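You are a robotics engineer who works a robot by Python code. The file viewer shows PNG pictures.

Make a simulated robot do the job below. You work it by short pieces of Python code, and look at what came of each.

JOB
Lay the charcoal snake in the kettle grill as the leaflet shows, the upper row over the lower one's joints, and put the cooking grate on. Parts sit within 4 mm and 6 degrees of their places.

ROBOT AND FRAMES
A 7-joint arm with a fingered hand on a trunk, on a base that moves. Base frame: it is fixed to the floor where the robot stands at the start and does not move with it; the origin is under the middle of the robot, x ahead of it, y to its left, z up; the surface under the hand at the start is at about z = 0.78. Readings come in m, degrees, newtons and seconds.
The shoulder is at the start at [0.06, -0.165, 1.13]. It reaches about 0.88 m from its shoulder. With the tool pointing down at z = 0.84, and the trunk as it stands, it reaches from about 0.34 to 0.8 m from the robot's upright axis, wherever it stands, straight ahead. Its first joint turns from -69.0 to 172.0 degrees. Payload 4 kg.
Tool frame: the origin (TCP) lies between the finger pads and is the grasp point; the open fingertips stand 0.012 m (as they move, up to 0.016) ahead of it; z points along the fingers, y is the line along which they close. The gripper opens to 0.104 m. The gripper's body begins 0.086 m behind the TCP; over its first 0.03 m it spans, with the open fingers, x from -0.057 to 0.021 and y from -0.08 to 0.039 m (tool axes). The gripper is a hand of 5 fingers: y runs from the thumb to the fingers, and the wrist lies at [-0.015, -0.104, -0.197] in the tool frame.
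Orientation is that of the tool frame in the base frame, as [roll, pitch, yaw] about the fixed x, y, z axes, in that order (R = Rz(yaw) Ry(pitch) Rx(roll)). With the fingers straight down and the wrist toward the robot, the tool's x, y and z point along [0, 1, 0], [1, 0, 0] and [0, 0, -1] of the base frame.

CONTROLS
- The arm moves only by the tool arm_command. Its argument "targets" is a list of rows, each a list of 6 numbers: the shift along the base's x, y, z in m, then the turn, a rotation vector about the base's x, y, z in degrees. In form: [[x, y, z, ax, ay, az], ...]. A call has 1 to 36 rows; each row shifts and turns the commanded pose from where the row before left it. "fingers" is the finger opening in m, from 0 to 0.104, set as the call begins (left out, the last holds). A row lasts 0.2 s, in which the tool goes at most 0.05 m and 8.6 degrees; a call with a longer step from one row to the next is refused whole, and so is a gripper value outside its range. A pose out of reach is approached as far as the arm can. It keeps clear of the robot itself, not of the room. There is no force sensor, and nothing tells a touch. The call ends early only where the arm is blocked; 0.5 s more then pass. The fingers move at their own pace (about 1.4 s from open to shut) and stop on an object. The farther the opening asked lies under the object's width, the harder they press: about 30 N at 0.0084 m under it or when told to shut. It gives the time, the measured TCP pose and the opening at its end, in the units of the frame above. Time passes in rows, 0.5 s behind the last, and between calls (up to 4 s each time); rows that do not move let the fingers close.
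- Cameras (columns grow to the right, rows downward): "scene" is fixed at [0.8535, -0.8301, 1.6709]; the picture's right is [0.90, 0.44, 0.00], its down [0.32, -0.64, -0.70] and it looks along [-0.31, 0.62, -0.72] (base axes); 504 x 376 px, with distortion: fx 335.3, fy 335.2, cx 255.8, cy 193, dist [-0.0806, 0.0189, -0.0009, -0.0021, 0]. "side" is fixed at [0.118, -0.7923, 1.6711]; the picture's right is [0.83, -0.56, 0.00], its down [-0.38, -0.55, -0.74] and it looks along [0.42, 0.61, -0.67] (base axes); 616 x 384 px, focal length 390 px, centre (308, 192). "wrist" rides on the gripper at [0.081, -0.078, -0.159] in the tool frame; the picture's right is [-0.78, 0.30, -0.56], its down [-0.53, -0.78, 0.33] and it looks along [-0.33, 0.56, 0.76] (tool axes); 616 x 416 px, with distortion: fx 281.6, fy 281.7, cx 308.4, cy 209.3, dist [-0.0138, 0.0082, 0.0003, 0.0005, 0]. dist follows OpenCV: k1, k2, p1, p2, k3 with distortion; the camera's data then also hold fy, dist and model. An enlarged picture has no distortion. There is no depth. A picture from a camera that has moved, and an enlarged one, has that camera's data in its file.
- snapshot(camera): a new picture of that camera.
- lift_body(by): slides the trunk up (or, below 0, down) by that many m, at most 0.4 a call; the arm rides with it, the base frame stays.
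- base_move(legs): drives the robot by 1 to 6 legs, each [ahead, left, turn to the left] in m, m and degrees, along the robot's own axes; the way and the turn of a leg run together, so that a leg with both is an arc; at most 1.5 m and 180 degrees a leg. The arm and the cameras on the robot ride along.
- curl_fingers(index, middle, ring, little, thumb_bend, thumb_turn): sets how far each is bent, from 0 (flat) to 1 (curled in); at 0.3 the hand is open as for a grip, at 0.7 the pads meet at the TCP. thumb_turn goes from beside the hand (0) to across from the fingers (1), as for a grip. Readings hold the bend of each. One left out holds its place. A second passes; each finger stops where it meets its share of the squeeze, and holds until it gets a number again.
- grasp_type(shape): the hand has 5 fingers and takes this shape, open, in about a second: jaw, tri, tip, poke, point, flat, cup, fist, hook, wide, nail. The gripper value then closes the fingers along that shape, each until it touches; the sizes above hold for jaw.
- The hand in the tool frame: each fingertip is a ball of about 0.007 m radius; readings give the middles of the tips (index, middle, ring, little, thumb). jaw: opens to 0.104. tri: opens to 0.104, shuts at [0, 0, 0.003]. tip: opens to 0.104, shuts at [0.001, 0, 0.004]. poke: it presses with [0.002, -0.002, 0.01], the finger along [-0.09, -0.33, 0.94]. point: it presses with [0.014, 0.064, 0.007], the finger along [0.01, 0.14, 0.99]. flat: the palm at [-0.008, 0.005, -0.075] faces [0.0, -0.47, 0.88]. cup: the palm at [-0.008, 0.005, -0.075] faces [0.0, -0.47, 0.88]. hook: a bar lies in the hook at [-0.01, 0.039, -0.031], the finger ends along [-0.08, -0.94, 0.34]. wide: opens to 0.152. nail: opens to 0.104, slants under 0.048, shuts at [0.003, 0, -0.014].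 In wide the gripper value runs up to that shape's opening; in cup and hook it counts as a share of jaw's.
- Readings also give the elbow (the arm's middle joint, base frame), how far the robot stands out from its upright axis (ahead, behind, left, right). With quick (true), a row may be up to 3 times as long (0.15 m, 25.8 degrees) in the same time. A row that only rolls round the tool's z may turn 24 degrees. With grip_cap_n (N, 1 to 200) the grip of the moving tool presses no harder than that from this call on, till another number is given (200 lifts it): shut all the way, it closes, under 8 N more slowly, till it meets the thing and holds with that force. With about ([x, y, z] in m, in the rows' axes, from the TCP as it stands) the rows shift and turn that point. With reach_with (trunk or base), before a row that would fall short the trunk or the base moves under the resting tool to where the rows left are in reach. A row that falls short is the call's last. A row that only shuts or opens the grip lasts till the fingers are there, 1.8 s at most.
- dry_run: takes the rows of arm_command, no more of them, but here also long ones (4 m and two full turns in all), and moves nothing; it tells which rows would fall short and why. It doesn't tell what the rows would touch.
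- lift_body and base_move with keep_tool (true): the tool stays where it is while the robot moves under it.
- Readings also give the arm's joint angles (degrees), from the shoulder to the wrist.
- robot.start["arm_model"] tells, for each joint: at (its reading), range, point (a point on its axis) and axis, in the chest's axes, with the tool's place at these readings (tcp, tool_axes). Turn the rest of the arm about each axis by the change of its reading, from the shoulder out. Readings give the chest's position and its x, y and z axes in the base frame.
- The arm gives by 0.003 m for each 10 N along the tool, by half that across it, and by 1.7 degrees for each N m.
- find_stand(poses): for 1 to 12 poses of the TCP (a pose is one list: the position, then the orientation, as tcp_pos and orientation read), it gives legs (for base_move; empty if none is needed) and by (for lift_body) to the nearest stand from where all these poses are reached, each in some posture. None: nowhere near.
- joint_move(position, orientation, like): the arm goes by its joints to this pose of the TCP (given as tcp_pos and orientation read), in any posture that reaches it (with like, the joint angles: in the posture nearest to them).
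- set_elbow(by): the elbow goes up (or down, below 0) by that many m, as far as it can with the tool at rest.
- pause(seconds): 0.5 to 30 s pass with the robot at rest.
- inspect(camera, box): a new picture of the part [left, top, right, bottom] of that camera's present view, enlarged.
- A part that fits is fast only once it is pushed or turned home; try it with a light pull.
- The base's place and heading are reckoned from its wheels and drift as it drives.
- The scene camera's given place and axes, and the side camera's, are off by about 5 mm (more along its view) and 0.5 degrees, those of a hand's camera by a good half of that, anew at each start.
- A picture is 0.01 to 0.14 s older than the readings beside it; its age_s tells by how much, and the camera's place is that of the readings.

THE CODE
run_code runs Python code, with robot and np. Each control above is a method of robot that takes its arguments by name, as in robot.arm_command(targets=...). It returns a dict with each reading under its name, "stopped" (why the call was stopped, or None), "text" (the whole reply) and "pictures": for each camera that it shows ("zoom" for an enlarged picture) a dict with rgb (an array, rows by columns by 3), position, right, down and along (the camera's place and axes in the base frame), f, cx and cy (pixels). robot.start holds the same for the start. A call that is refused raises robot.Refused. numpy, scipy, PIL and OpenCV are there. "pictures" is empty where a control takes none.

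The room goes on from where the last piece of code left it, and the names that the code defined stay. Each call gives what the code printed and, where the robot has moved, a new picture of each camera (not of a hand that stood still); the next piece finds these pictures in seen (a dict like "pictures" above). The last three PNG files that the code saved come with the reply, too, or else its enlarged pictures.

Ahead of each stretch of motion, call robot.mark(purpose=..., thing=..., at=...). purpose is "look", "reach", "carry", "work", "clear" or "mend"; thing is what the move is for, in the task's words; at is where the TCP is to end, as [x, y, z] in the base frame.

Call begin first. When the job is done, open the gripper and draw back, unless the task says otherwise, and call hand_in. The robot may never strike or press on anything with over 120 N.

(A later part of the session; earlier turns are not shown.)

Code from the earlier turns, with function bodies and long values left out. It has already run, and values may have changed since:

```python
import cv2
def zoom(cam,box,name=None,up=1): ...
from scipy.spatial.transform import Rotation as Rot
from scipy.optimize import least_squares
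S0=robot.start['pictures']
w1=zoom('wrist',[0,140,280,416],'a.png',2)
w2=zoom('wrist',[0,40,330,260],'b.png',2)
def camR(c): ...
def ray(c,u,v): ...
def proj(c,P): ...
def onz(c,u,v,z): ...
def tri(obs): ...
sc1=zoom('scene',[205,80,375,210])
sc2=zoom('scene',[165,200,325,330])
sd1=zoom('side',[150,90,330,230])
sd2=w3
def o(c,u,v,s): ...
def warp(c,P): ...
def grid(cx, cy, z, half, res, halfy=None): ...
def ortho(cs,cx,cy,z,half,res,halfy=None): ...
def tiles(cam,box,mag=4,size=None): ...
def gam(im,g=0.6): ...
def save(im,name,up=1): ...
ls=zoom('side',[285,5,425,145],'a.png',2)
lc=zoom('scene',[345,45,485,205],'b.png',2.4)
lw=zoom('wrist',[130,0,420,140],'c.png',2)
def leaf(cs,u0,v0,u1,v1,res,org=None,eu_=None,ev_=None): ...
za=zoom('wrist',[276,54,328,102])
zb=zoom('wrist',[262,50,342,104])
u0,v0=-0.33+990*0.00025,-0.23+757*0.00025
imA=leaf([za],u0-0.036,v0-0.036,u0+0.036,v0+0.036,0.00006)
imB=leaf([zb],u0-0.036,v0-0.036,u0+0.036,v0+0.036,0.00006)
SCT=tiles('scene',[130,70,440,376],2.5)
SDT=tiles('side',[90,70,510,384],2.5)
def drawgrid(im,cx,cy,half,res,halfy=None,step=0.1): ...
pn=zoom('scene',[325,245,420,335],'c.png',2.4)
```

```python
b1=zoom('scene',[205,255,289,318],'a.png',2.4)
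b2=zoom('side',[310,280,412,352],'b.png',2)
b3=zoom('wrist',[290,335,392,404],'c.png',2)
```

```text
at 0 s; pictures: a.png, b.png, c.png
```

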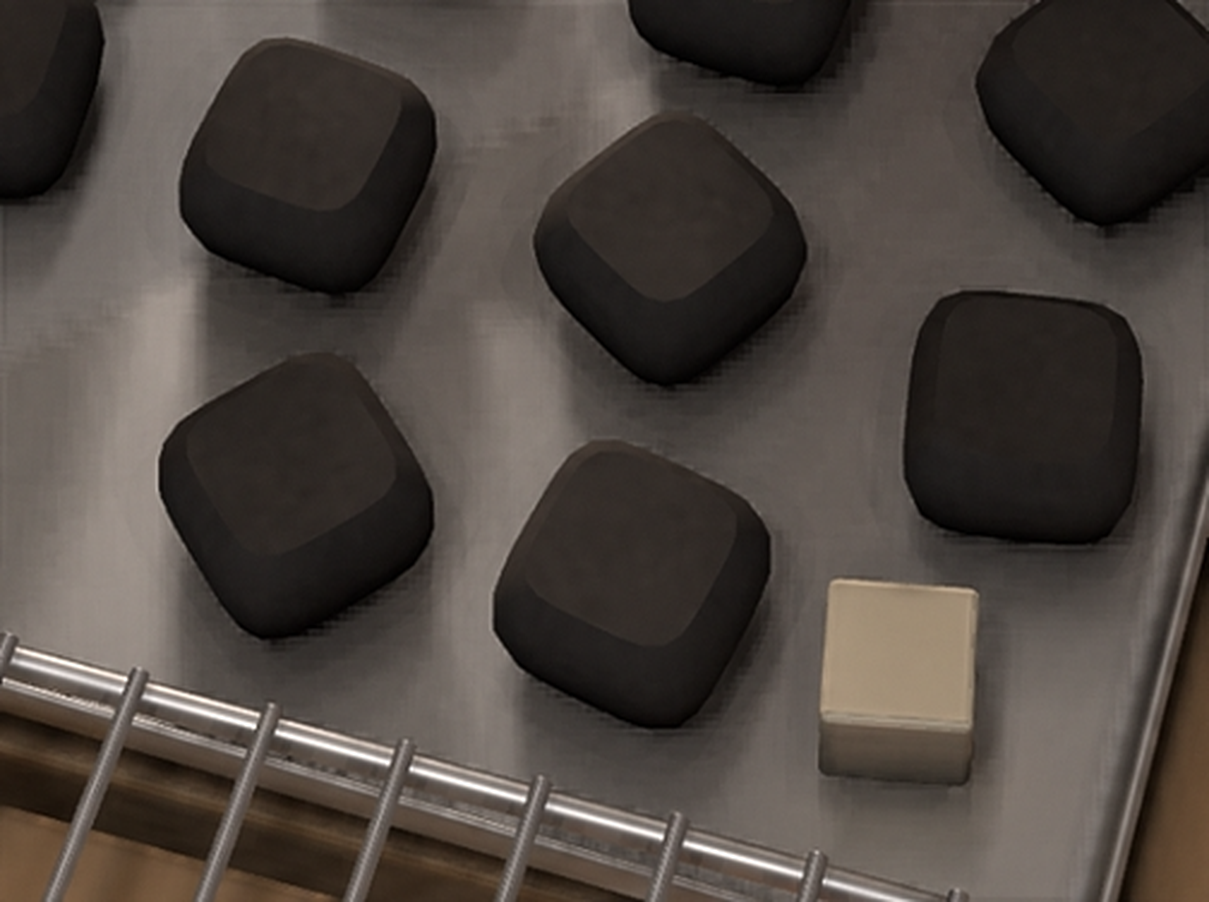

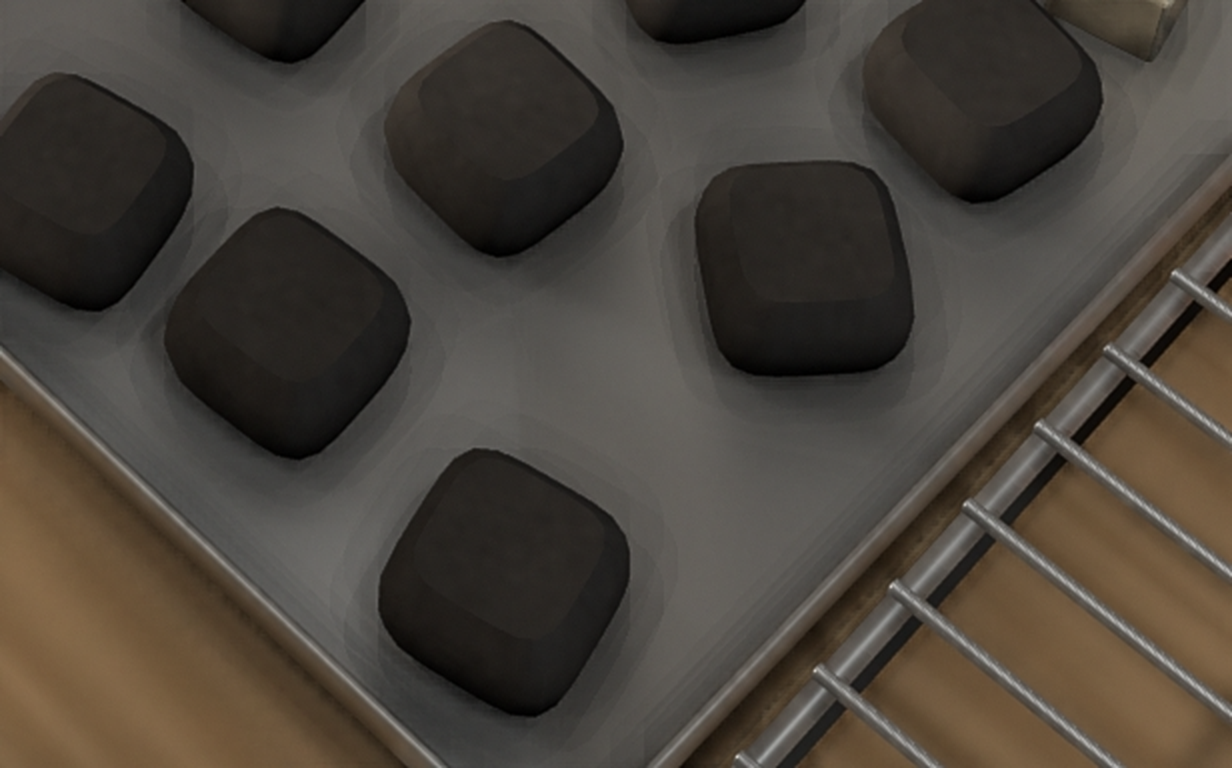

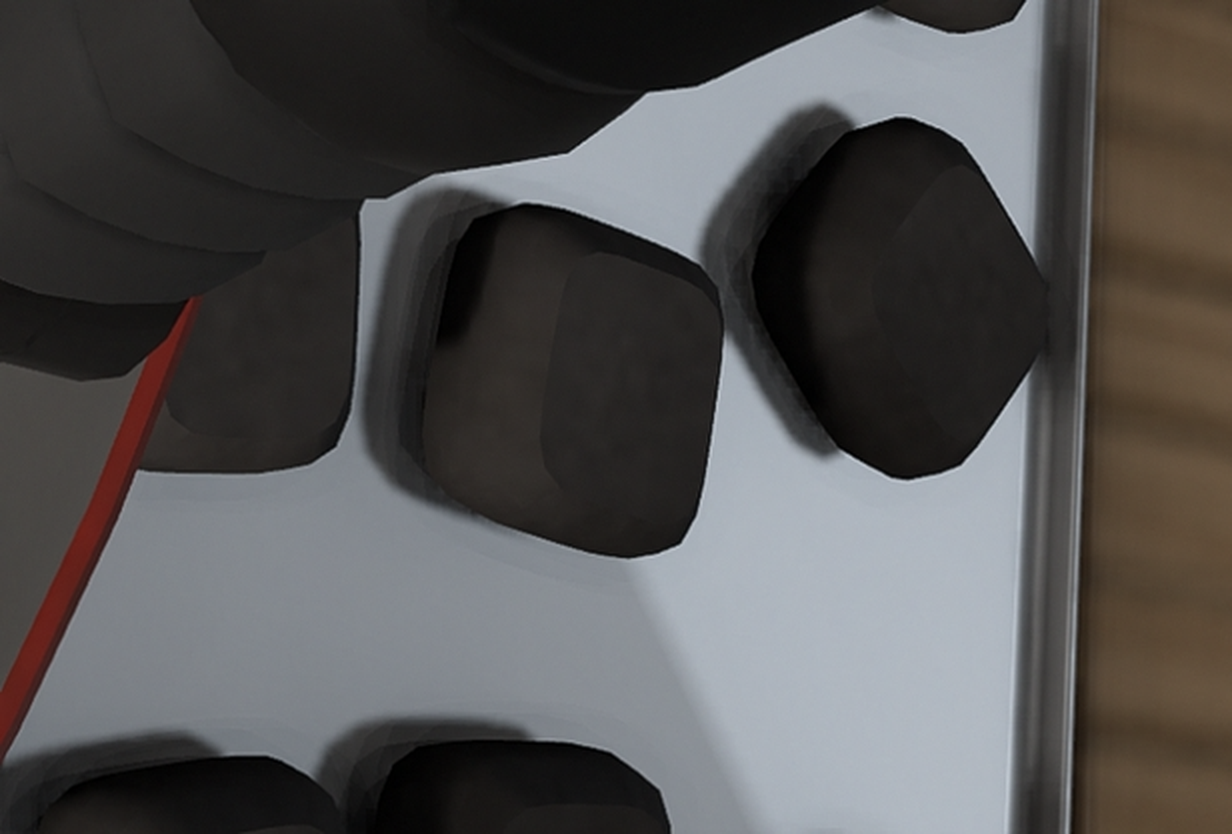

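```python
from scipy.spatial import ConvexHull
from scipy.ndimage import map_coordinates, gaussian_filter
CORR={'scene':np.zeros(6),'side':np.zeros(6),'wrist':np.zeros(6)}
def kind(c):
    p=np.array(c['position'])
    if np.linalg.norm(p-S0['scene']['position'])<1e-3: return 'scene'
    if np.linalg.norm(p-S0['side']['position'])<1e-3: return 'side'
    return 'wrist'
def cc(c,corr=None):
    if c.get('corrected'): return c
    k=(corr or CORR)[kind(c)]
    if '_R' not in c: c['_R']=camR(c)
    R=c['_R']; R2=R@Rot.from_rotvec(k[3:]).as_matrix()
    d=dict(c); d['position']=np.array(c['position'])+R@k[:3]; d['right'],d['down'],d['along']=R2.T; d['corrected']=True; d['_R']=R2
    return d
def camR(c):
    if '_R' in c: return c['_R']
    R=np.array([c['right'],c['down'],c['along']]).T
    U,s,Vt=np.linalg.svd(R); return U@Vt
def briq_local(sh,N=48):
    a,at,h,e,hb,am=sh  # half width, top half width, height, exponent, band half height, (mid shoulder share)
    t=np.arange(N)*2*np.pi/N
    r=(np.abs(np.cos(t))**e+np.abs(np.sin(t))**e)**(-1/e); xy=np.stack([r*np.cos(t),r*np.sin(t)],1)
    zs=[(-h/2,at),(-(h/2+hb)/2,at+(a-at)*am),(-hb,a),(hb,a),((h/2+hb)/2,at+(a-at)*am),(h/2,at)]
    return np.concatenate([np.c_[xy*w,np.full(N,z)] for z,w in zs])
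def Rz(d): return Rot.from_euler('z',d,degrees=True).as_matrix()
def gray(c):
    if '_g' not in c: c['_g']=gaussian_filter(np.sqrt(c['rgb'].astype(float).mean(2)),0.8)
    return c['_g']
def outline(c,V,step=4):
    uv=proj(c,V); h=ConvexHull(uv); P=uv[h.vertices]; Q=np.roll(P,-1,0)
    L=np.linalg.norm(Q-P,axis=1); cum=np.r_[0,np.cumsum(L)]; s=np.arange(0,cum[-1],step)
    i=np.searchsorted(cum,s,'right')-1; d=(Q-P)[i]/L[i,None]; pts=P[i]+d*(s-cum[i])[:,None]
    n=np.c_[d[:,1],-d[:,0]]; 
    if np.mean(np.sum(n*(pts-uv.mean(0)),1))<0:n=-n
    return pts,n
def edges(c0,pts,n,rng,sign=1,thr=0.12,g=None):
    g=gray(c0) if g is None else g; H,W=g.shape; ts=np.arange(-rng,rng+.01,0.5)
    ok=(pts[:,0]>rng+2)&(pts[:,0]<W-rng-2)&(pts[:,1]>rng+2)&(pts[:,1]<H-rng-2); pts,n=pts[ok],n[ok]
    if len(pts)==0: return pts,n
    S=pts[:,None]+n[:,None]*ts[None,:,None]
    v=map_coordinates(g,[S[...,1]-.5,S[...,0]-.5],order=1); d=np.gradient(v,0.5,axis=1)
    d=np.abs(d) if sign==0 else d*sign
    j=np.argmax(d[:,1:-1],1)+1; r=np.arange(len(j)); a,b,c=d[r,j-1],d[r,j],d[r,j+1]
    off=0.5*(a-c)/np.where(np.abs(a-2*b+c)<1e-9,-1,a-2*b+c); t=ts[j]+0.5*np.clip(off,-1,1)
    ok=(b>thr)&(j>1)&(j<len(ts)-2)
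    return (pts+n*t[:,None])[ok],n[ok]
def supp(c,V,q,n): return (proj(c,V)@n.T).max(0)-np.sum(q*n,1)
def overlay(c,Vs,name=None,up=2,g=0.7,col=(0,255,0),pts=None):
    im=cv2.resize(gam(c['rgb'],g),None,fx=up,fy=up,interpolation=cv2.INTER_CUBIC); k=cc(c)
    for V in Vs:
        if np.min(((V-k['position'])@camR(k))[:,2])<0.01: continue
        uv=proj(k,V)*up-.5; h=ConvexHull(uv,qhull_options='QJ'); cv2.polylines(im,[np.round(uv[h.vertices]*16).astype(np.int32)],True,col,1,cv2.LINE_AA,4)
    if pts is not None:
        for p in proj(k,np.array(pts))*up-.5:
            if np.all(np.abs(p)<1e4): cv2.circle(im,(int(round(p[0])),int(round(p[1]))),3,(255,0,0),1)
    if name: save(im,name)
    return im
tops_sc=[(429,143),(632,163),(765,236),(892,246),(349,280),(533,298),(690,337),(866,400),(314,393),(475,434),(651,478),(824,558),(222,535),(468,598),(632,640)]
tops_sd=[(324,394),(411,304),(503,270),(544,222),(406,478),(479,392),(552,332),(637,277),(482,529),(561,459),(635,388),(724,338),(560,620),(668,506),(735,442)]
B=[]
for a,b in zip(tops_sc,tops_sd):
    P,e=tri([o(sc2,*a,2.4),o(sd2,*b,2)]); B.append([P[0],P[1],0]); print(P,e)
B=np.array(B)
```

```text
[ 0.4308 -0.2474  0.8101] [0.0027, 0.0027]
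[ 0.5259 -0.2164  0.8121] [0.0023, 0.0023]
[ 0.6018 -0.2282  0.8121] [0.002, 0.002]
[ 0.6574 -0.2075  0.8125] [0.0019, 0.0019]
[ 0.4397 -0.3347  0.8102] [0.0022, 0.0022]
[ 0.5209 -0.3065  0.8107] [0.002, 0.002]
[ 0.5953 -0.2948  0.8122] [0.0019, 0.0019]
[ 0.6797 -0.2908  0.8132] [0.0019, 0.0019]
[ 0.4585 -0.3938  0.8102] [0.0023, 0.0023]
[ 0.5334 -0.3815  0.8114] [0.0018, 0.0018]
[ 0.6122 -0.3666  0.812 ] [0.0024, 0.0024]
[ 0.6941 -0.3691  0.8122] [0.0019, 0.0019]
[ 0.4613 -0.4701  0.8085] [0.002, 0.002]
[ 0.5692 -0.449   0.8096] [0.0026, 0.0026]
[ 0.639  -0.4376  0.8116] [0.0017, 0.0017]
at 0 s; pictures: none, as the robot has not moved
```

```python
TSC=tiles('scene',[175,210,303,312],5); TSD=tiles('side',[275,218,420,352],5); TW=[zoom('wrist',[285,325,400,403]),zoom('wrist',[280,360,385,416])]
SH=np.array([0.023,0.017,0.030,4.5,0.004,0.65]); ZT=0.781
def bV(b,sh=None,z0=None):
    sh=SH if sh is None else sh; z0=ZT if z0 is None else z0
    return briq_local(sh)@Rz(b[2]).T+np.array([b[0],b[1],z0+sh[2]/2])
def inside(c,V,q,m=2):
    uv=proj(c,V); h=ConvexHull(uv); return ((q@h.equations[:,:2].T+h.equations[:,2]).max(1)<m)
def score(c0,V):
    k=cc(c0); p,n=outline(k,V); g=gray(c0);H,W=g.shape
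    ok=(p[:,0]>5)&(p[:,0]<W-5)&(p[:,1]>5)&(p[:,1]<H-5)
    if ok.sum()==0: return 0
    p,n=p[ok],n[ok]; a=map_coordinates(g,[(p+3*n)[:,1],(p+3*n)[:,0]],order=1); b=map_coordinates(g,[(p-3*n)[:,1],(p-3*n)[:,0]],order=1)
    return (a-b).sum()
for i in range(15):
    ys=np.arange(-45,45,5); s=[score(sc2,bV([*B[i,:2],y]))+score(sd2,bV([*B[i,:2],y])) for y in ys]; B[i,2]=ys[np.argmax(s)]
print(B[:,2])
def collect(cams,Vs,rng,step=5,thr=0.1):
    out=[]
    for c0 in cams:
        k=cc(c0)
        for i,V in enumerate(Vs):
            if np.min(((V-k['position'])@camR(k))[:,2])<0.02: continue
            p,n=outline(k,V,step); H,W=c0['rgb'].shape[:2]
            ok=(p[:,0]>0)&(p[:,0]<W)&(p[:,1]>0)&(p[:,1]<H)
            if ok.sum()<5: continue
            for j,V2 in enumerate(Vs):
                if j!=i and np.linalg.norm(V2.mean(0)-V.mean(0))<0.12: ok&=~inside(k,V2,p,rng*0.7)
            q,nn=edges(c0,p[ok],n[ok],rng,1,thr)
            if len(q)>=5: out.append((c0,i,q,nn))
    return out
def fitB(cams,rng,free_shape=True,free_cam=('side',)):
    global B,SH,ZT
    obs=collect(cams,[bV(b) for b in B],rng)
    def un(x):
        corr=dict(CORR)
        for j,kx in enumerate(free_cam): corr[kx]=x[52+6*j:58+6*j]
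        return x[:45].reshape(15,3),x[45:51],x[51],corr
    sh0=np.array([0.023,0.017,0.030,4.5,0.004,0.65])
    def res(x):
        b,sh,z,corr=un(x); L=briq_local(sh); Vs=[L@Rz(k[2]).T+np.array([k[0],k[1],z+sh[2]/2]) for k in b]; cs={id(c):cc(c,corr) for c in cams}
        r=[supp(cs[id(c)],Vs[i],q,n) for c,i,q,n in obs]
        r.append((sh-sh0)/np.array([.01,.002,.01,3,.004,.3])); r.append([(z-0.782)/0.002])
        for kx in free_cam: r.append(corr[kx]/np.r_[[.005]*3,[.008]*3])
        return np.concatenate(r)
    x0=np.r_[B.ravel(),SH,ZT,np.concatenate([CORR[k] for k in free_cam])]
    sc=np.r_[np.tile([1e-3,1e-3,1],15),[1e-3,1e-3,1e-3,.3,1e-3,.05],1e-3,[1e-3]*6*len(free_cam)]
    s=least_squares(res,x0,x_scale=sc,loss='soft_l1',f_scale=0.7,max_nfev=15)
    B,SH,ZT,corr=un(s.x); CORR.update(corr); print('rms',np.sqrt(np.mean(s.fun**2)),'med',np.median(np.abs(s.fun)),len(s.fun),SH,ZT,CORR)
fitB([sc2,sd2],8); fitB([sc2,sd2],4); fitB(TSC+TSD,4)
print(B)
overlay(b1,[bV(b) for b in B],'a.png'); overlay(b2,[bV(b) for b in B],'b.png'); _=overlay(TW[0],[bV(b) for b in B],'c.png')
```

```text
[ 40.   0.  -5.   5.  15.  15.   5. -25.  10.   0. -20.  20.  20. -25.   0.]
rms 0.6787720694802243 med 0.22588604110487484 821 [0.0235 0.0166 0.0342 4.1967 0.0034 0.7603] 0.7816893694746438 {'scene': array([0., 0., 0., 0., 0., 0.]), 'side': array([ 0.0044,  0.0036,  0.0029, -0.0006, -0.0002, -0.0018]), 'wrist': array([0., 0., 0., 0., 0., 0.])}
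rms 0.37034633753074386 med 0.14503754930314727 852 [0.0237 0.0168 0.0337 4.1878 0.003  0.7838] 0.7816838686812955 {'scene': array([0., 0., 0., 0., 0., 0.]), 'side': array([ 0.0055,  0.0045,  0.0028,  0.0001, -0.0012, -0.0014]), 'wrist': array([0., 0., 0., 0., 0., 0.])}
rms 0.41893532816295836 med 0.1561074199091621 4298 [0.0238 0.0156 0.0355 4.2952 0.0021 0.8148] 0.7815037750576059 {'scene': array([0., 0., 0., 0., 0., 0.]), 'side': array([ 0.0061,  0.0071,  0.0034,  0.0025, -0.0014, -0.002 ]), 'wrist': array([0., 0., 0., 0., 0., 0.])}
[[  0.433   -0.2525  39.0786]
 [  0.5269  -0.2219   4.0782]
 [  0.6031  -0.2344   1.3451]
 [  0.6583  -0.2123   9.0589]
 [  0.4408  -0.341   21.9952]
 [  0.5218  -0.3123  16.7128]
 [  0.5963  -0.2996   6.7811]
 [  0.6807  -0.2946 -24.5592]
 [  0.46    -0.3995  14.612 ]
 [  0.5344  -0.3868   4.3769]
 [  0.6126  -0.3704 -21.0186]
 [  0.695   -0.3733  19.3612]
 [  0.4629  -0.4758  22.4901]
 [  0.5703  -0.4542 -31.3085]
 [  0.64    -0.4413  -0.4505]]
at 0 s; pictures: a.png, b.png, c.png
```

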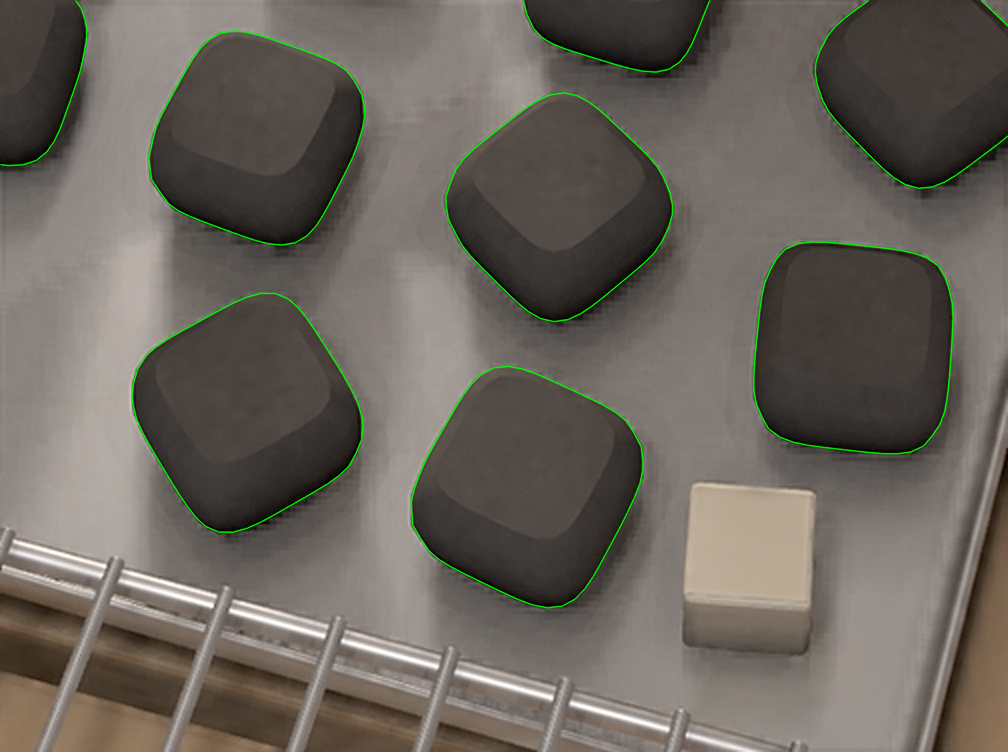

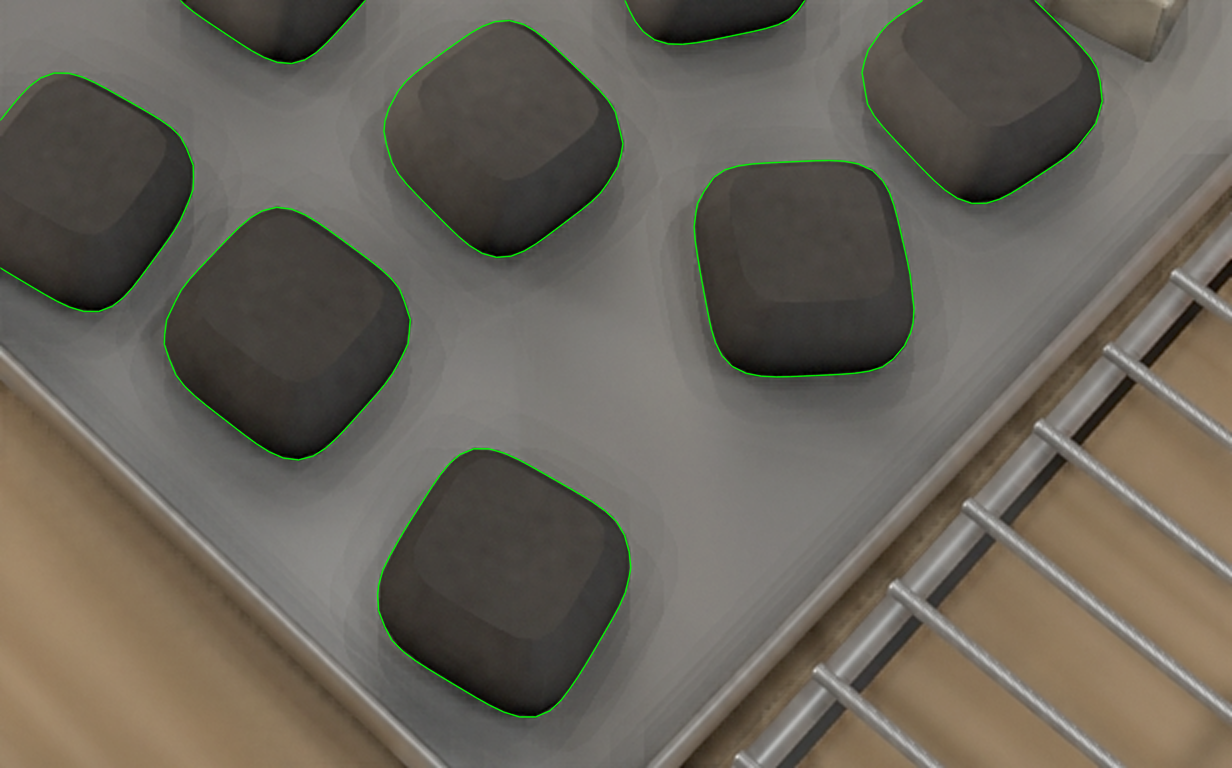

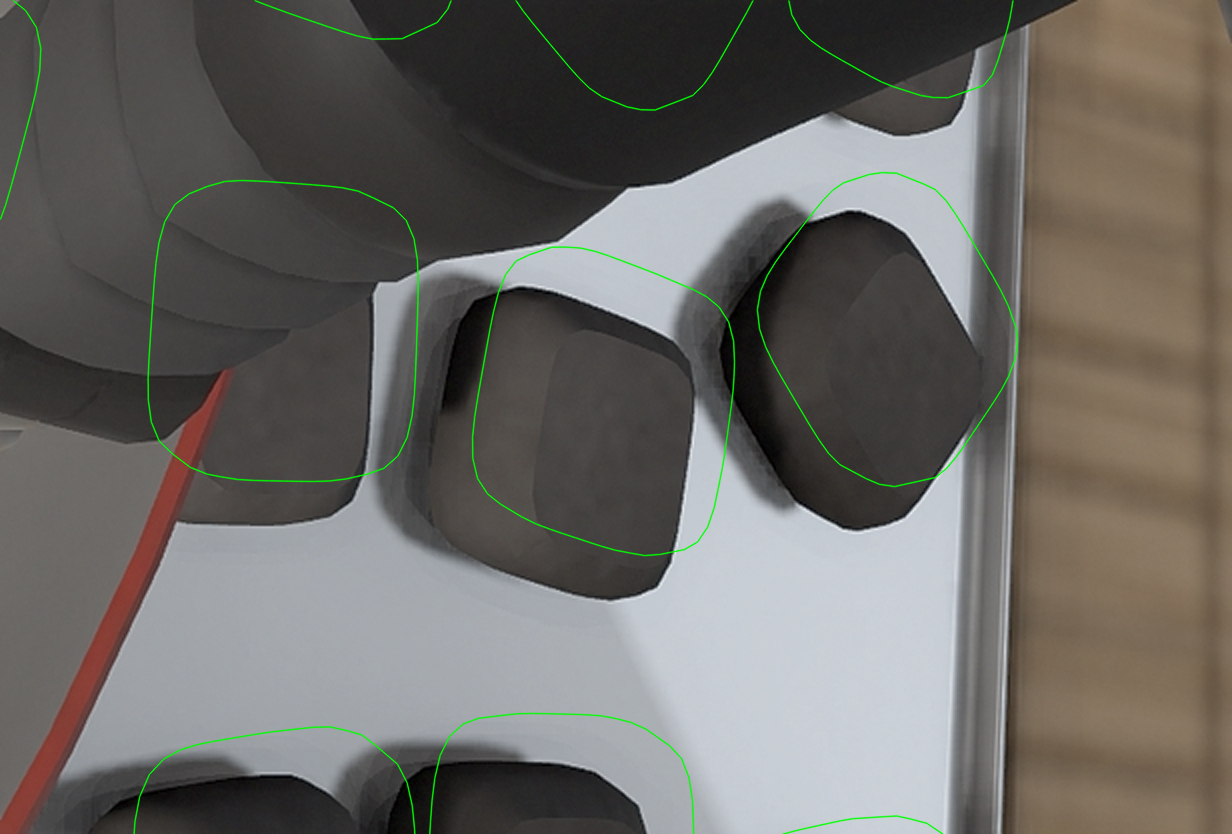

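```python
pd=zoom('side',[385,165,487,235],'a.png',2)
gs=zoom('scene',[300,95,384,165],'b.png',2.4)
gd=zoom('side',[150,112,252,182],'c.png',2)
```

```text
at 0 s; pictures: a.png, b.png, c.png
```

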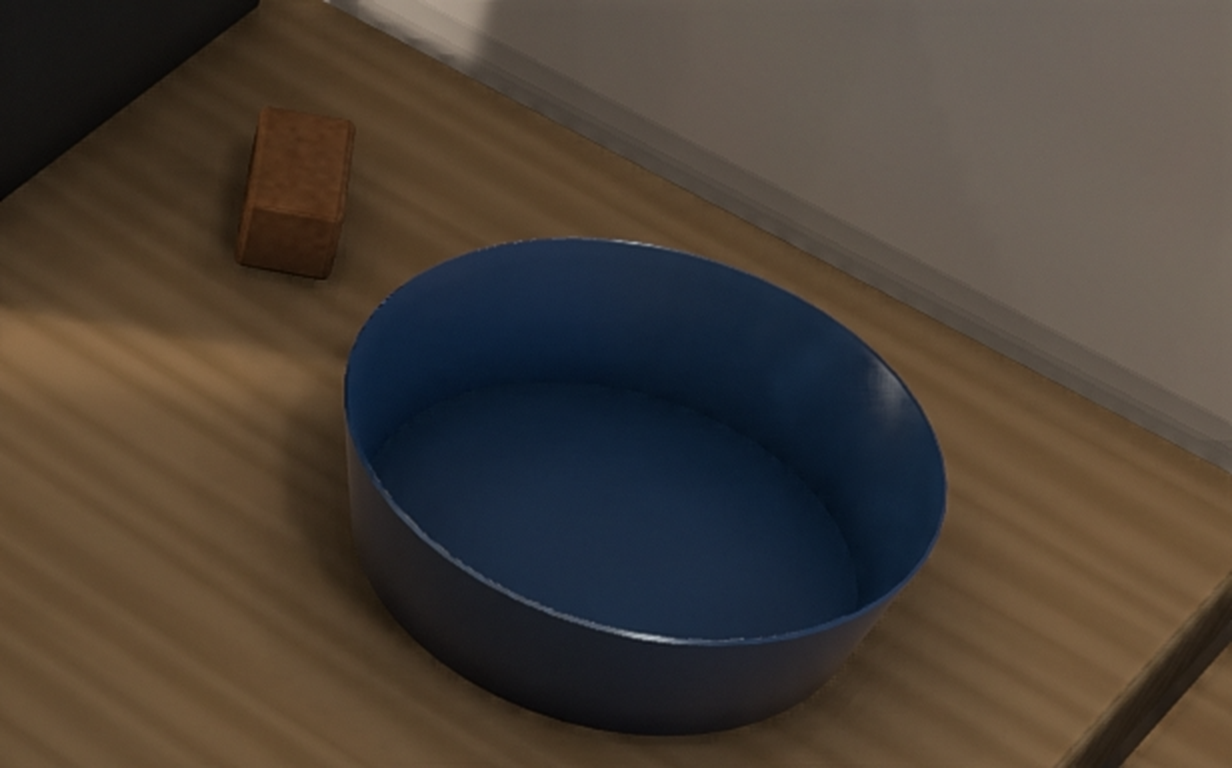

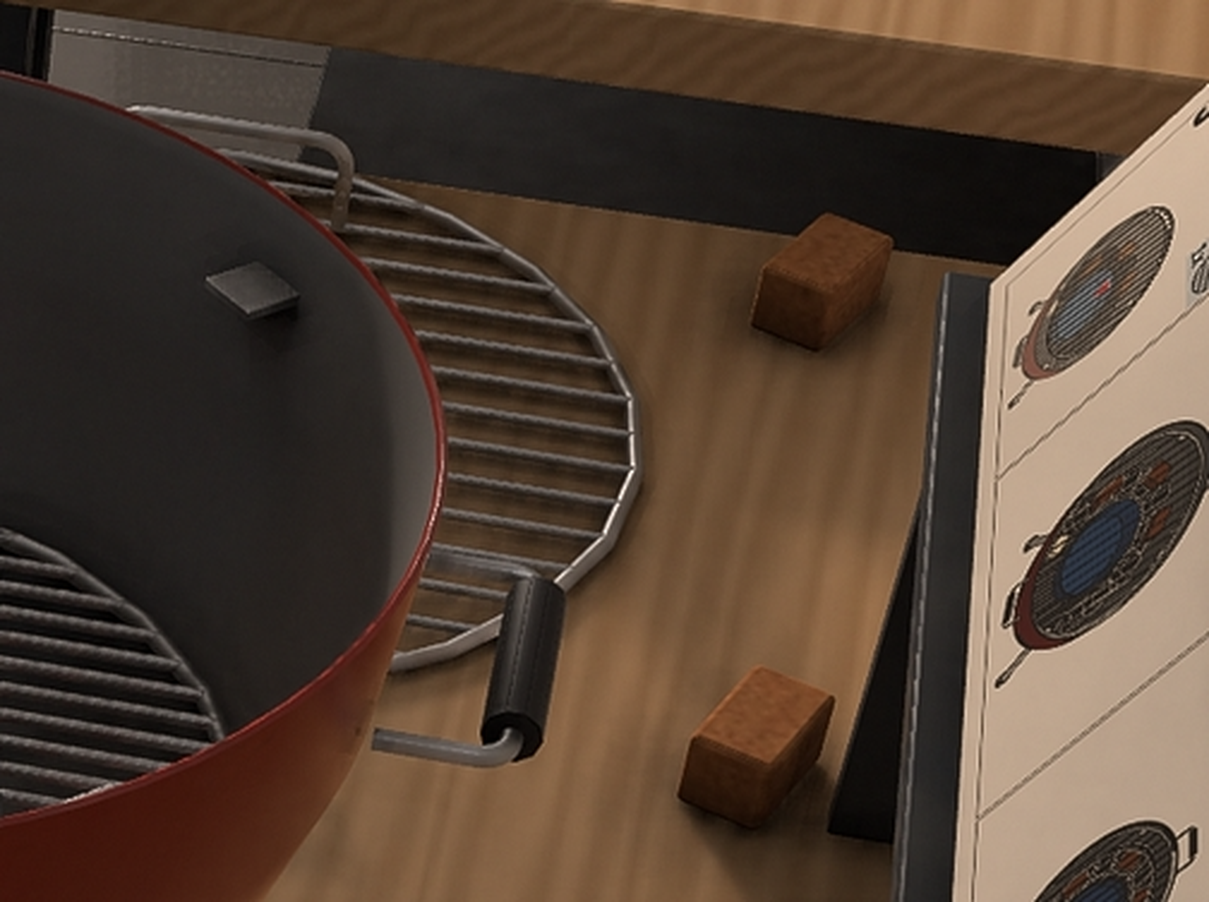

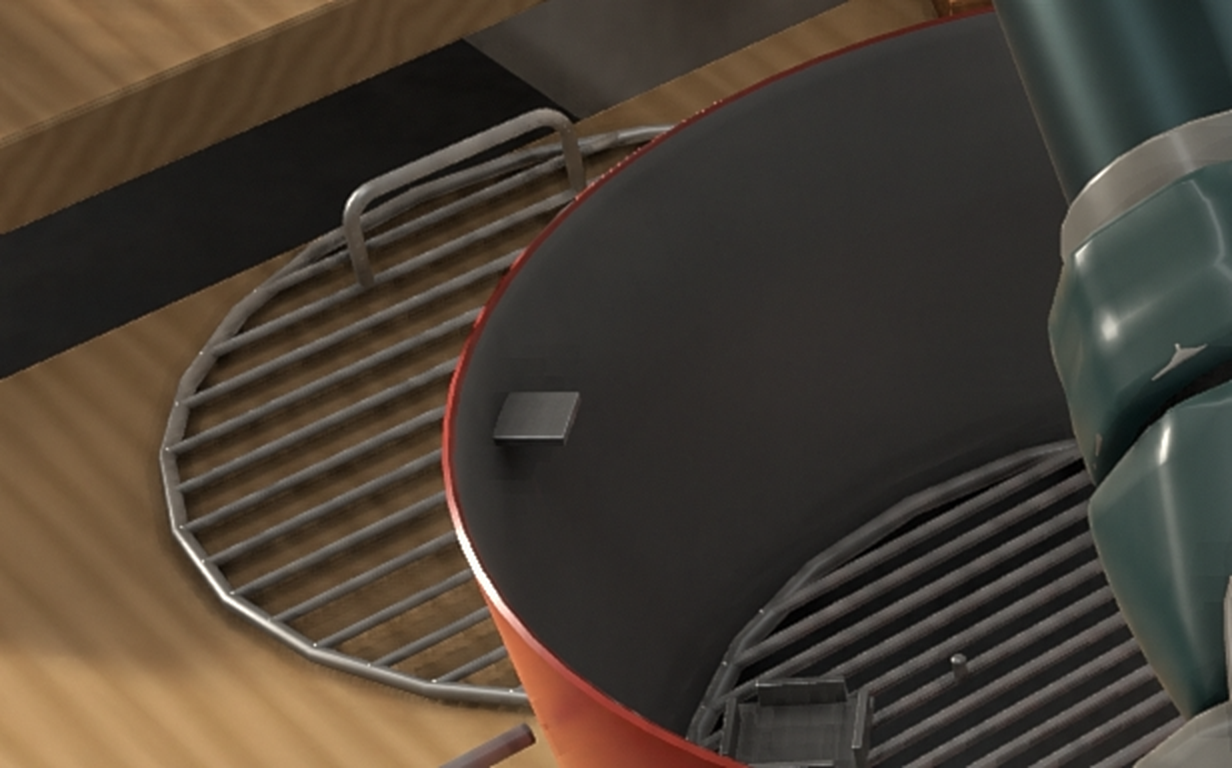

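```python
def red(c):
    if '_r' not in c:
        f=c['rgb'].astype(float); c['_r']=gaussian_filter(20*(f[...,0]-f[...,1])/(f.sum(2)+30),0.7)
    return c['_r']
def blue(c):
    if '_b' not in c:
        f=c['rgb'].astype(float); c['_b']=gaussian_filter(20*(f[...,2]-f[...,0])/(f.sum(2)+30),0.7)
    return c['_b']
def circ(x,y,z,r,N=360):
    t=np.arange(N)*2*np.pi/N; return np.c_[x+r*np.cos(t),y+r*np.sin(t),np.full(N,z)]
# rough rim from picked points
rp=[o(sc1,*p,2.4) for p in [(122,330),(170,460),(480,558),(750,505),(868,370),(800,222),(230,182)]]+[o(sd1,*p,2) for p in [(326,335),(400,212),(600,530),(1040,290),(965,180),(950,450)]]
def rr(x): return [np.hypot(*(onz(cc(c),u,v,x[2])[:2]-x[:2]))-x[3] for c,u,v in rp]
s=least_squares(rr,[0.495,0.03,1.04,0.178]); RIM=s.x; print(RIM,np.round(s.fun,4))
pp=[o(pn,*p,2.4) for p in [(277,420),(350,282),(520,228),(780,350),(877,560),(750,752),(560,762),(350,625)]]+[o(pd,*p,2) for p in [(345,385),(400,287),(580,238),(860,340),(946,485),(880,602),(690,644),(450,560)]]
def rr(x): return [np.hypot(*(onz(cc(c),u,v,x[2])[:2]-x[:2]))-x[3] for c,u,v in pp]
s=least_squares(rr,[0.947,-0.3,0.83,0.08]); PANR=s.x; print(PANR,np.round(s.fun,4))
pp2=[o(pn,*p,2.4) for p in [(300,578),(400,735),(560,802),(640,798)]]+[o(pd,*p,2) for p in [(360,560),(450,670),(660,735),(800,703)]]
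print([np.round(np.hypot(*(onz(cc(c),u,v,0.78)[:2]-PANR[:2])),4) for c,u,v in pp2])
for a,b in [((663,121),(252,208)),((702,195),(341,222)),((845,162),(354,121)),((799,93),(263,107)),((692,238),(327,279))]:
    print(tri([o(cc(pn),*a,2.4),o(cc(pd),*b,2)]))
print('stand', tri([o(cc(pn),1003,68,2.4),o(cc(pd),259,5,2)]), onz(cc(sd2),627/2,75/2,0.78))
```

```text
[0.4977 0.0248 1.0398 0.1791] [-0.0032  0.0035 -0.0028 -0.002   0.0006  0.0029  0.0004 -0.0014 -0.0004  0.001  -0.0004 -0.0014  0.0031]
[ 0.9446 -0.3058  0.8297  0.0823] [ 0.0002 -0.0005  0.0005  0.0001  0.0001 -0.0005  0.0001 -0.0001 -0.0004 -0.0001  0.0003 -0.0003  0.0001 -0.      0.0004  0.0001]
[np.float64(0.0686), np.float64(0.0704), np.float64(0.0703), np.float64(0.0703), np.float64(0.0706), np.float64(0.0705), np.float64(0.07), np.float64(0.0712)]
(array([ 0.9448, -0.1564,  0.8073]), [0.0011, 0.0011])
(array([ 0.9613, -0.178 ,  0.8081]), [0.0003, 0.0003])
(array([ 0.999 , -0.1463,  0.8087]), [0.0002, 0.0002])
(array([ 0.9818, -0.1245,  0.807 ]), [0.0002, 0.0002])
(array([ 0.965 , -0.1749,  0.7808]), [0.0005, 0.0005])
stand (array([ 1.0442, -0.0649,  0.7822]), [0.0003, 0.0003]) [ 0.8507 -0.0914  0.78  ]
at 0 s; pictures: none, as the robot has not moved
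```

```python
def crop(c,P,half=40,up=4,g=0.6):
    k=cc(c); uv=proj(k,np.array(P))[0]; x0,y0=int(uv[0])-half,int(uv[1])-half
    im=np.zeros((2*half,2*half,3),np.uint8); H,W=c['rgb'].shape[:2]
    xs,ys=max(0,x0),max(0,y0); xe,ye=min(W,x0+2*half),min(H,y0+2*half)
    if xe>xs and ye>ys: im[ys-y0:ye-y0,xs-x0:xe-x0]=c['rgb'][ys:ye,xs:xe]
    return cv2.resize(gam(im,g),None,fx=up,fy=up,interpolation=cv2.INTER_CUBIC),(x0,y0)
def look(cam,P,mag=6,base=None):
    c=base or (S0[cam] if cam!='wrist' else curwrist())
    W,H=c['rgb'].shape[1],c['rgb'].shape[0]; uv=proj(cc(c),np.array(P))[0]; w,h=W/mag,H/mag
    x=min(max(uv[0]-w/2,0),W-w); y=min(max(uv[1]-h/2,0),H-h)
    return zoom(cam,[int(x),int(y),int(x+w),int(y+h)])
def curwrist(): return robot.snapshot(camera='wrist')['pictures']['wrist']
GY=9.5
def gp(r,a,z,G=None):
    G=G if G is not None else (0.4977,0.0248,GY)
    return np.array([G[0]+r*np.cos(np.radians(a+G[2])),G[1]+r*np.sin(np.radians(a+G[2])),z])
items=[('scene',gp(.168,45,1.018)),('wrist',gp(.168,45,1.018)),('side',gp(.168,-45,1.018)),('wrist',gp(.168,-45,1.018)),('side',gp(.168,135,1.018)),('scene',gp(.168,-135,1.018)),
       ('scene',gp(.078,120,.918)),('side',gp(.078,120,.918)),('wrist',gp(.078,120,.918)),('scene',gp(.078,0,.918)),('wrist',gp(.078,0,.918)),('wrist',gp(.078,-120,.918))]
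w0=S0['wrist']; CR=[]
for cam,P in items:
    c=look(cam,P,6,w0 if cam=='wrist' else None); im,off=crop(c,P,75,2); CR.append((c,im,off))
save(np.vstack([np.hstack([CR[4*i+j][1] for j in range(4)]) for i in range(3)]),'a.png')
```

```text
at 0 s; pictures: a.png
```

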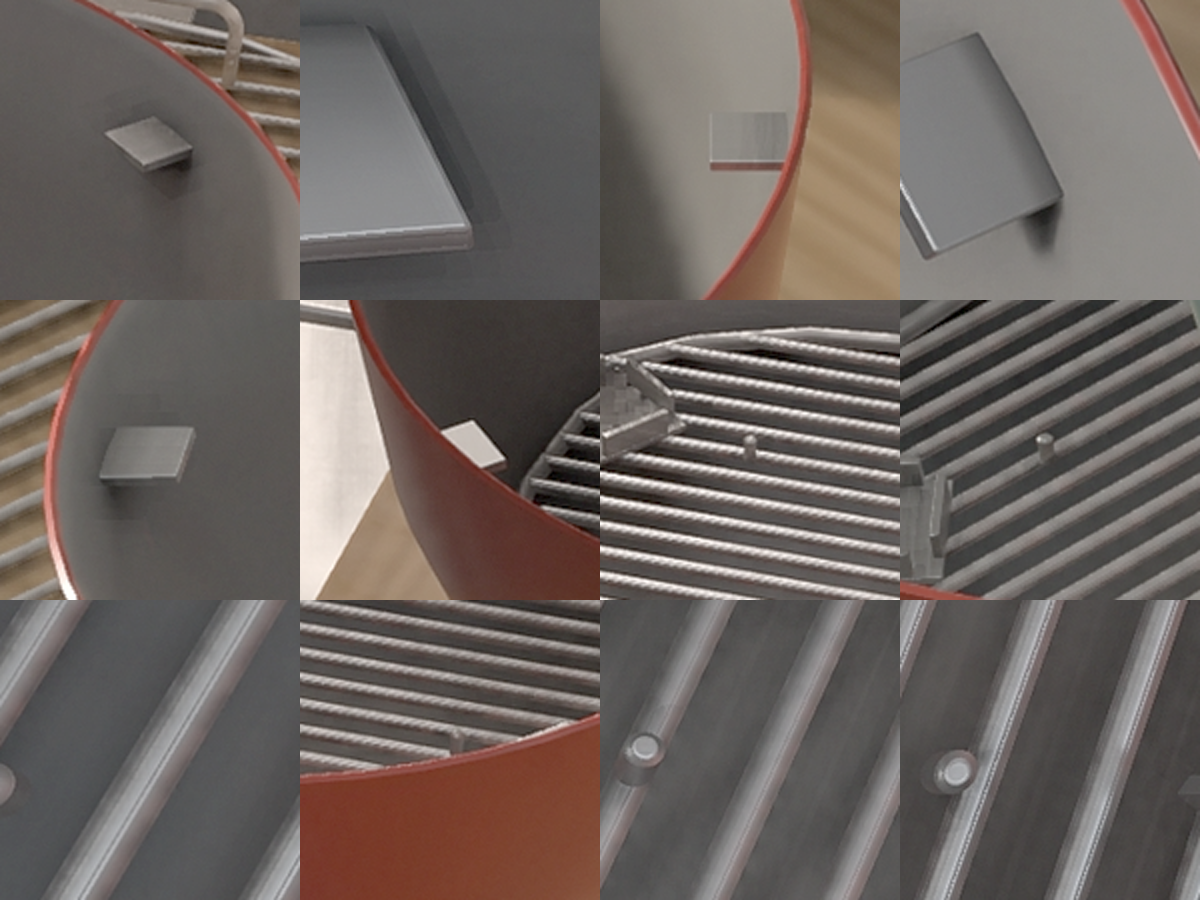

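```python
def cp(i,u,v,CRx=None,tile=300,up=2,nc=4):
    c,im,off=(CRx or CR)[i]; return (c,off[0]+(u-tile*(i%nc))/up,off[1]+(v-tile*(i//nc))/up)
# grill params
GN=['x','y','yaw','zrim','Rin','ztab','rti','rto','tw','zpin','rpin']
GP=dict(x=.4977,y=.0248,yaw=9.5,zrim=1.04,Rin=.178,ztab=1.02,rti=.158,rto=.176,tw=.009,zpin=.92,rpin=.078)
def gl(g,a,r,t,z):
    A=np.radians(a+g['yaw']); return np.array([g['x']+r*np.cos(A)-t*np.sin(A),g['y']+r*np.sin(A)+t*np.cos(A),z])
def gfeat(g,n):
    if n[0]=='tab': return gl(g,n[1],g['rti'] if n[2]=='i' else g['rto'],n[3]*g['tw'],g['ztab'])
    if n[0]=='pin': return gl(g,n[1],g['rpin'],0,g['zpin'])
GOBS=[(('tab',45,'i',1),cp(0,106,132)),(('tab',45,'i',-1),cp(0,141,166)),(('tab',45,'o',-1),cp(0,191,147)),(('tab',45,'o',1),cp(0,155,117)),
(('tab',-45,'i',1),cp(2,710,114)),(('tab',-45,'i',-1),cp(2,711,161)),(('tab',-45,'o',1),cp(2,786,113)),
(('tab',135,'i',-1),cp(4,195,427)),(('tab',135,'i',1),cp(4,179,476)),(('tab',135,'o',1),cp(4,101,476)),(('tab',135,'o',-1),cp(4,117,427)),
(('tab',-135,'i',-1),cp(5,472,420)),(('tab',-135,'i',1),cp(5,506,458)),
(('tab',45,'i',-1),cp(1,470,226)),(('tab',45,'o',-1),cp(1,370,25)),(('tab',45,'i',1),o(w2,155,256,2)),(('tab',45,'o',1),o(w2,122,187,2)),
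(('tab',-45,'i',-1),cp(3,936,252)),(('tab',-45,'o',-1),cp(3,1062,196)),(('tab',-45,'o',1),cp(3,977,33)),(('tab',-45,'i',1),o(w2,1011,600,2)),
(('pin',120),cp(6,750,437)),(('pin',120),cp(7,1045,439)),(('pin',120),o(w1,97,486,2)),(('pin',0),cp(9,457,733)),(('pin',0),cp(10,645,748)),(('pin',-120),cp(11,958,771))]
FOBS={'BR':[o(ls,730,745,2),o(lc,338,840,2.4),o(lw,833,546,2)],'p4':[o(ls,522,622,2),o(lc,360,646,2.4),o(lw,503,310,2)],'TL':[o(ls,386,20,2),o(lc,747,68,2.4)],'TR':[o(ls,967,208,2),o(lc,863,478,2.4)],
 'w1':[o(pn,702,195,2.4),o(pd,341,222,2),o(lw,753,686,2)],'w2':[o(pn,845,162,2.4),o(pd,354,121,2)],'st':[o(pn,1003,68,2.4),o(pd,259,5,2)]}
FOBS['w1']=FOBS['w1'][:2]
def bundle(bobs,rimobs,gobs,fobs,extra=None,wsig=(0.003,0.005),verbose=True,freeB=True,free_shape=True,nfev=12):
    global B,SH,ZT,GP
    fk=list(fobs); F0=np.array([tri([(cc(c),u,v) for c,u,v in fobs[k]])[0] for k in fk]).ravel()
    nb=B.size; sh0=SH.copy(); B0=B.copy()
    def un(x):
        corr={'scene':x[0:6],'side':x[6:12],'wrist':x[12:18]}; g=dict(zip(GN,x[18:18+len(GN)])); i=18+len(GN)
        return corr,g,x[i:i+nb].reshape(-1,3),x[i+nb:i+nb+6],x[i+nb+6],x[i+nb+7:].reshape(-1,3)
    def res(x,split=False):
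        corr,g,b,sh,z,F=un(x); cs={}
        def C(c):
            if id(c) not in cs: cs[id(c)]=cc(c,corr)
            return cs[id(c)]
        L=briq_local(sh); Vs=[L@Rz(k[2]).T+np.array([k[0],k[1],z+sh[2]/2]) for k in b]
        R={}
        R['b']=np.concatenate([supp(C(c),Vs[i],q,n)*w for c,i,q,n,w in bobs]) if bobs else np.zeros(0)
        Vr=circ(g['x'],g['y'],g['zrim'],g['Rin'])
        R['rim']=np.concatenate([supp(C(c),Vr,q,n)*w for c,q,n,w in rimobs]) if rimobs else np.zeros(0)
        R['g']=np.concatenate([(proj(C(c),gfeat(g,n))[0]-[u,v]) for n,(c,u,v) in gobs])
        R['f']=np.concatenate([(proj(C(c),F[j])[0]-[u,v]) for j,k in enumerate(fk) for c,u,v in fobs[k]])
        R['p']=np.r_[corr['scene']/np.r_[.004,.004,.007,[.007]*3],corr['side']/np.r_[.004,.004,.007,[.007]*3],corr['wrist']/np.r_[[wsig[0]]*3,[wsig[1]]*3],(sh-sh0)/np.array([.002,.001,.002,1,.002,.2])/(1 if free_shape else .01),(z-0.782)/0.003,((b-B0)/[.05,.05,30]).ravel()]
        if extra: R['x']=extra(corr,C,g)
        return R if split else np.concatenate(list(R.values()))
    x0=np.r_[CORR['scene'],CORR['side'],CORR['wrist'],[GP[k] for k in GN],B.ravel(),SH,ZT,F0]
    sc=np.r_[[1e-3]*18,[1e-3 if k!='yaw' else .3 for k in GN],np.tile([1e-3,1e-3,1],len(B)),[1e-3,1e-3,1e-3,.3,1e-3,.05],1e-3,[1e-3]*len(F0)]
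    s=least_squares(res,x0,x_scale=sc,loss='soft_l1',f_scale=1.5,max_nfev=nfev)
    corr,GP,B,SH,ZT,F=un(s.x); CORR.update(corr)
    R=res(s.x,True)
    if verbose:
        print({k:(len(v),round(float(np.sqrt(np.mean(v**2))),2)) for k,v in R.items() if len(v)}); print({k:round(float(v),4) for k,v in GP.items()}); print(SH,ZT)
        for k in CORR: print(k,CORR[k][:3]*1000,np.degrees(CORR[k][3:]))
    return R,dict(zip(fk,F))
bo=[(*x,0.4) for x in collect([sc2,sd2],[bV(b) for b in B],3)]
R,F=bundle(bo,[],GOBS,FOBS); print(R['g'].reshape(-1,2).round(1).tolist(),R['f'].round(1))
_=overlay(TW[0],[bV(b) for b in B],'c.png')
```

```text
{'b': (837, 0.12), 'g': (54, 0.93), 'f': (32, 1.32), 'p': (70, 0.39)}
{'x': 0.4976, 'y': 0.0277, 'yaw': 10.2479, 'zrim': 1.04, 'Rin': 0.178, 'ztab': 1.018, 'rti': 0.1593, 'rto': 0.1772, 'tw': 0.0097, 'zpin': 0.9208, 'rpin': 0.0783}
[0.0238 0.0156 0.0352 4.2709 0.0021 0.8169] 0.7809119837565487
scene [0.0548 0.0012 0.4731] [-0.0149 -0.0016  0.0484]
side [5.6654 7.0214 2.1115] [ 0.1312 -0.0959 -0.1274]
wrist [ 5.2306 -1.9952  2.8068] [ 0.0955  0.1371 -0.0788]
[[0.1, 0.6], [1.9, -0.4], [1.6, 0.9], [0.1, 0.0], [0.1, 0.6], [-0.6, 1.5], [0.1, 1.3], [0.0, -0.7], [-1.0, -0.9], [-0.2, -1.1], [1.4, -0.9], [0.3, -0.7], [-0.7, -0.1], [0.5, 0.6], [0.2, 0.2], [0.1, 0.2], [0.2, 1.3], [1.8, 0.0], [2.6, -0.8], [2.6, 0.0], [1.5, -0.4], [0.1, 0.1], [-0.2, -0.1], [0.6, 0.5], [0.1, 0.6], [1.3, -0.9], [1.3, 0.5]] [-1.7  0.4 -0.4  2.  -3.1 -1.  -1.1  1.5 -0.4  1.5 -4.2 -3.2  0.6  0.8 -0.1 -1.2  0.1 -0.2 -0.3 -0.1 -0.3 -0.4 -0.3 -0.2 -0.2 -0.6 -0.2 -0.1 -0.2 -0.6 -0.1
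 -0.1]
at 0 s; pictures: c.png
```

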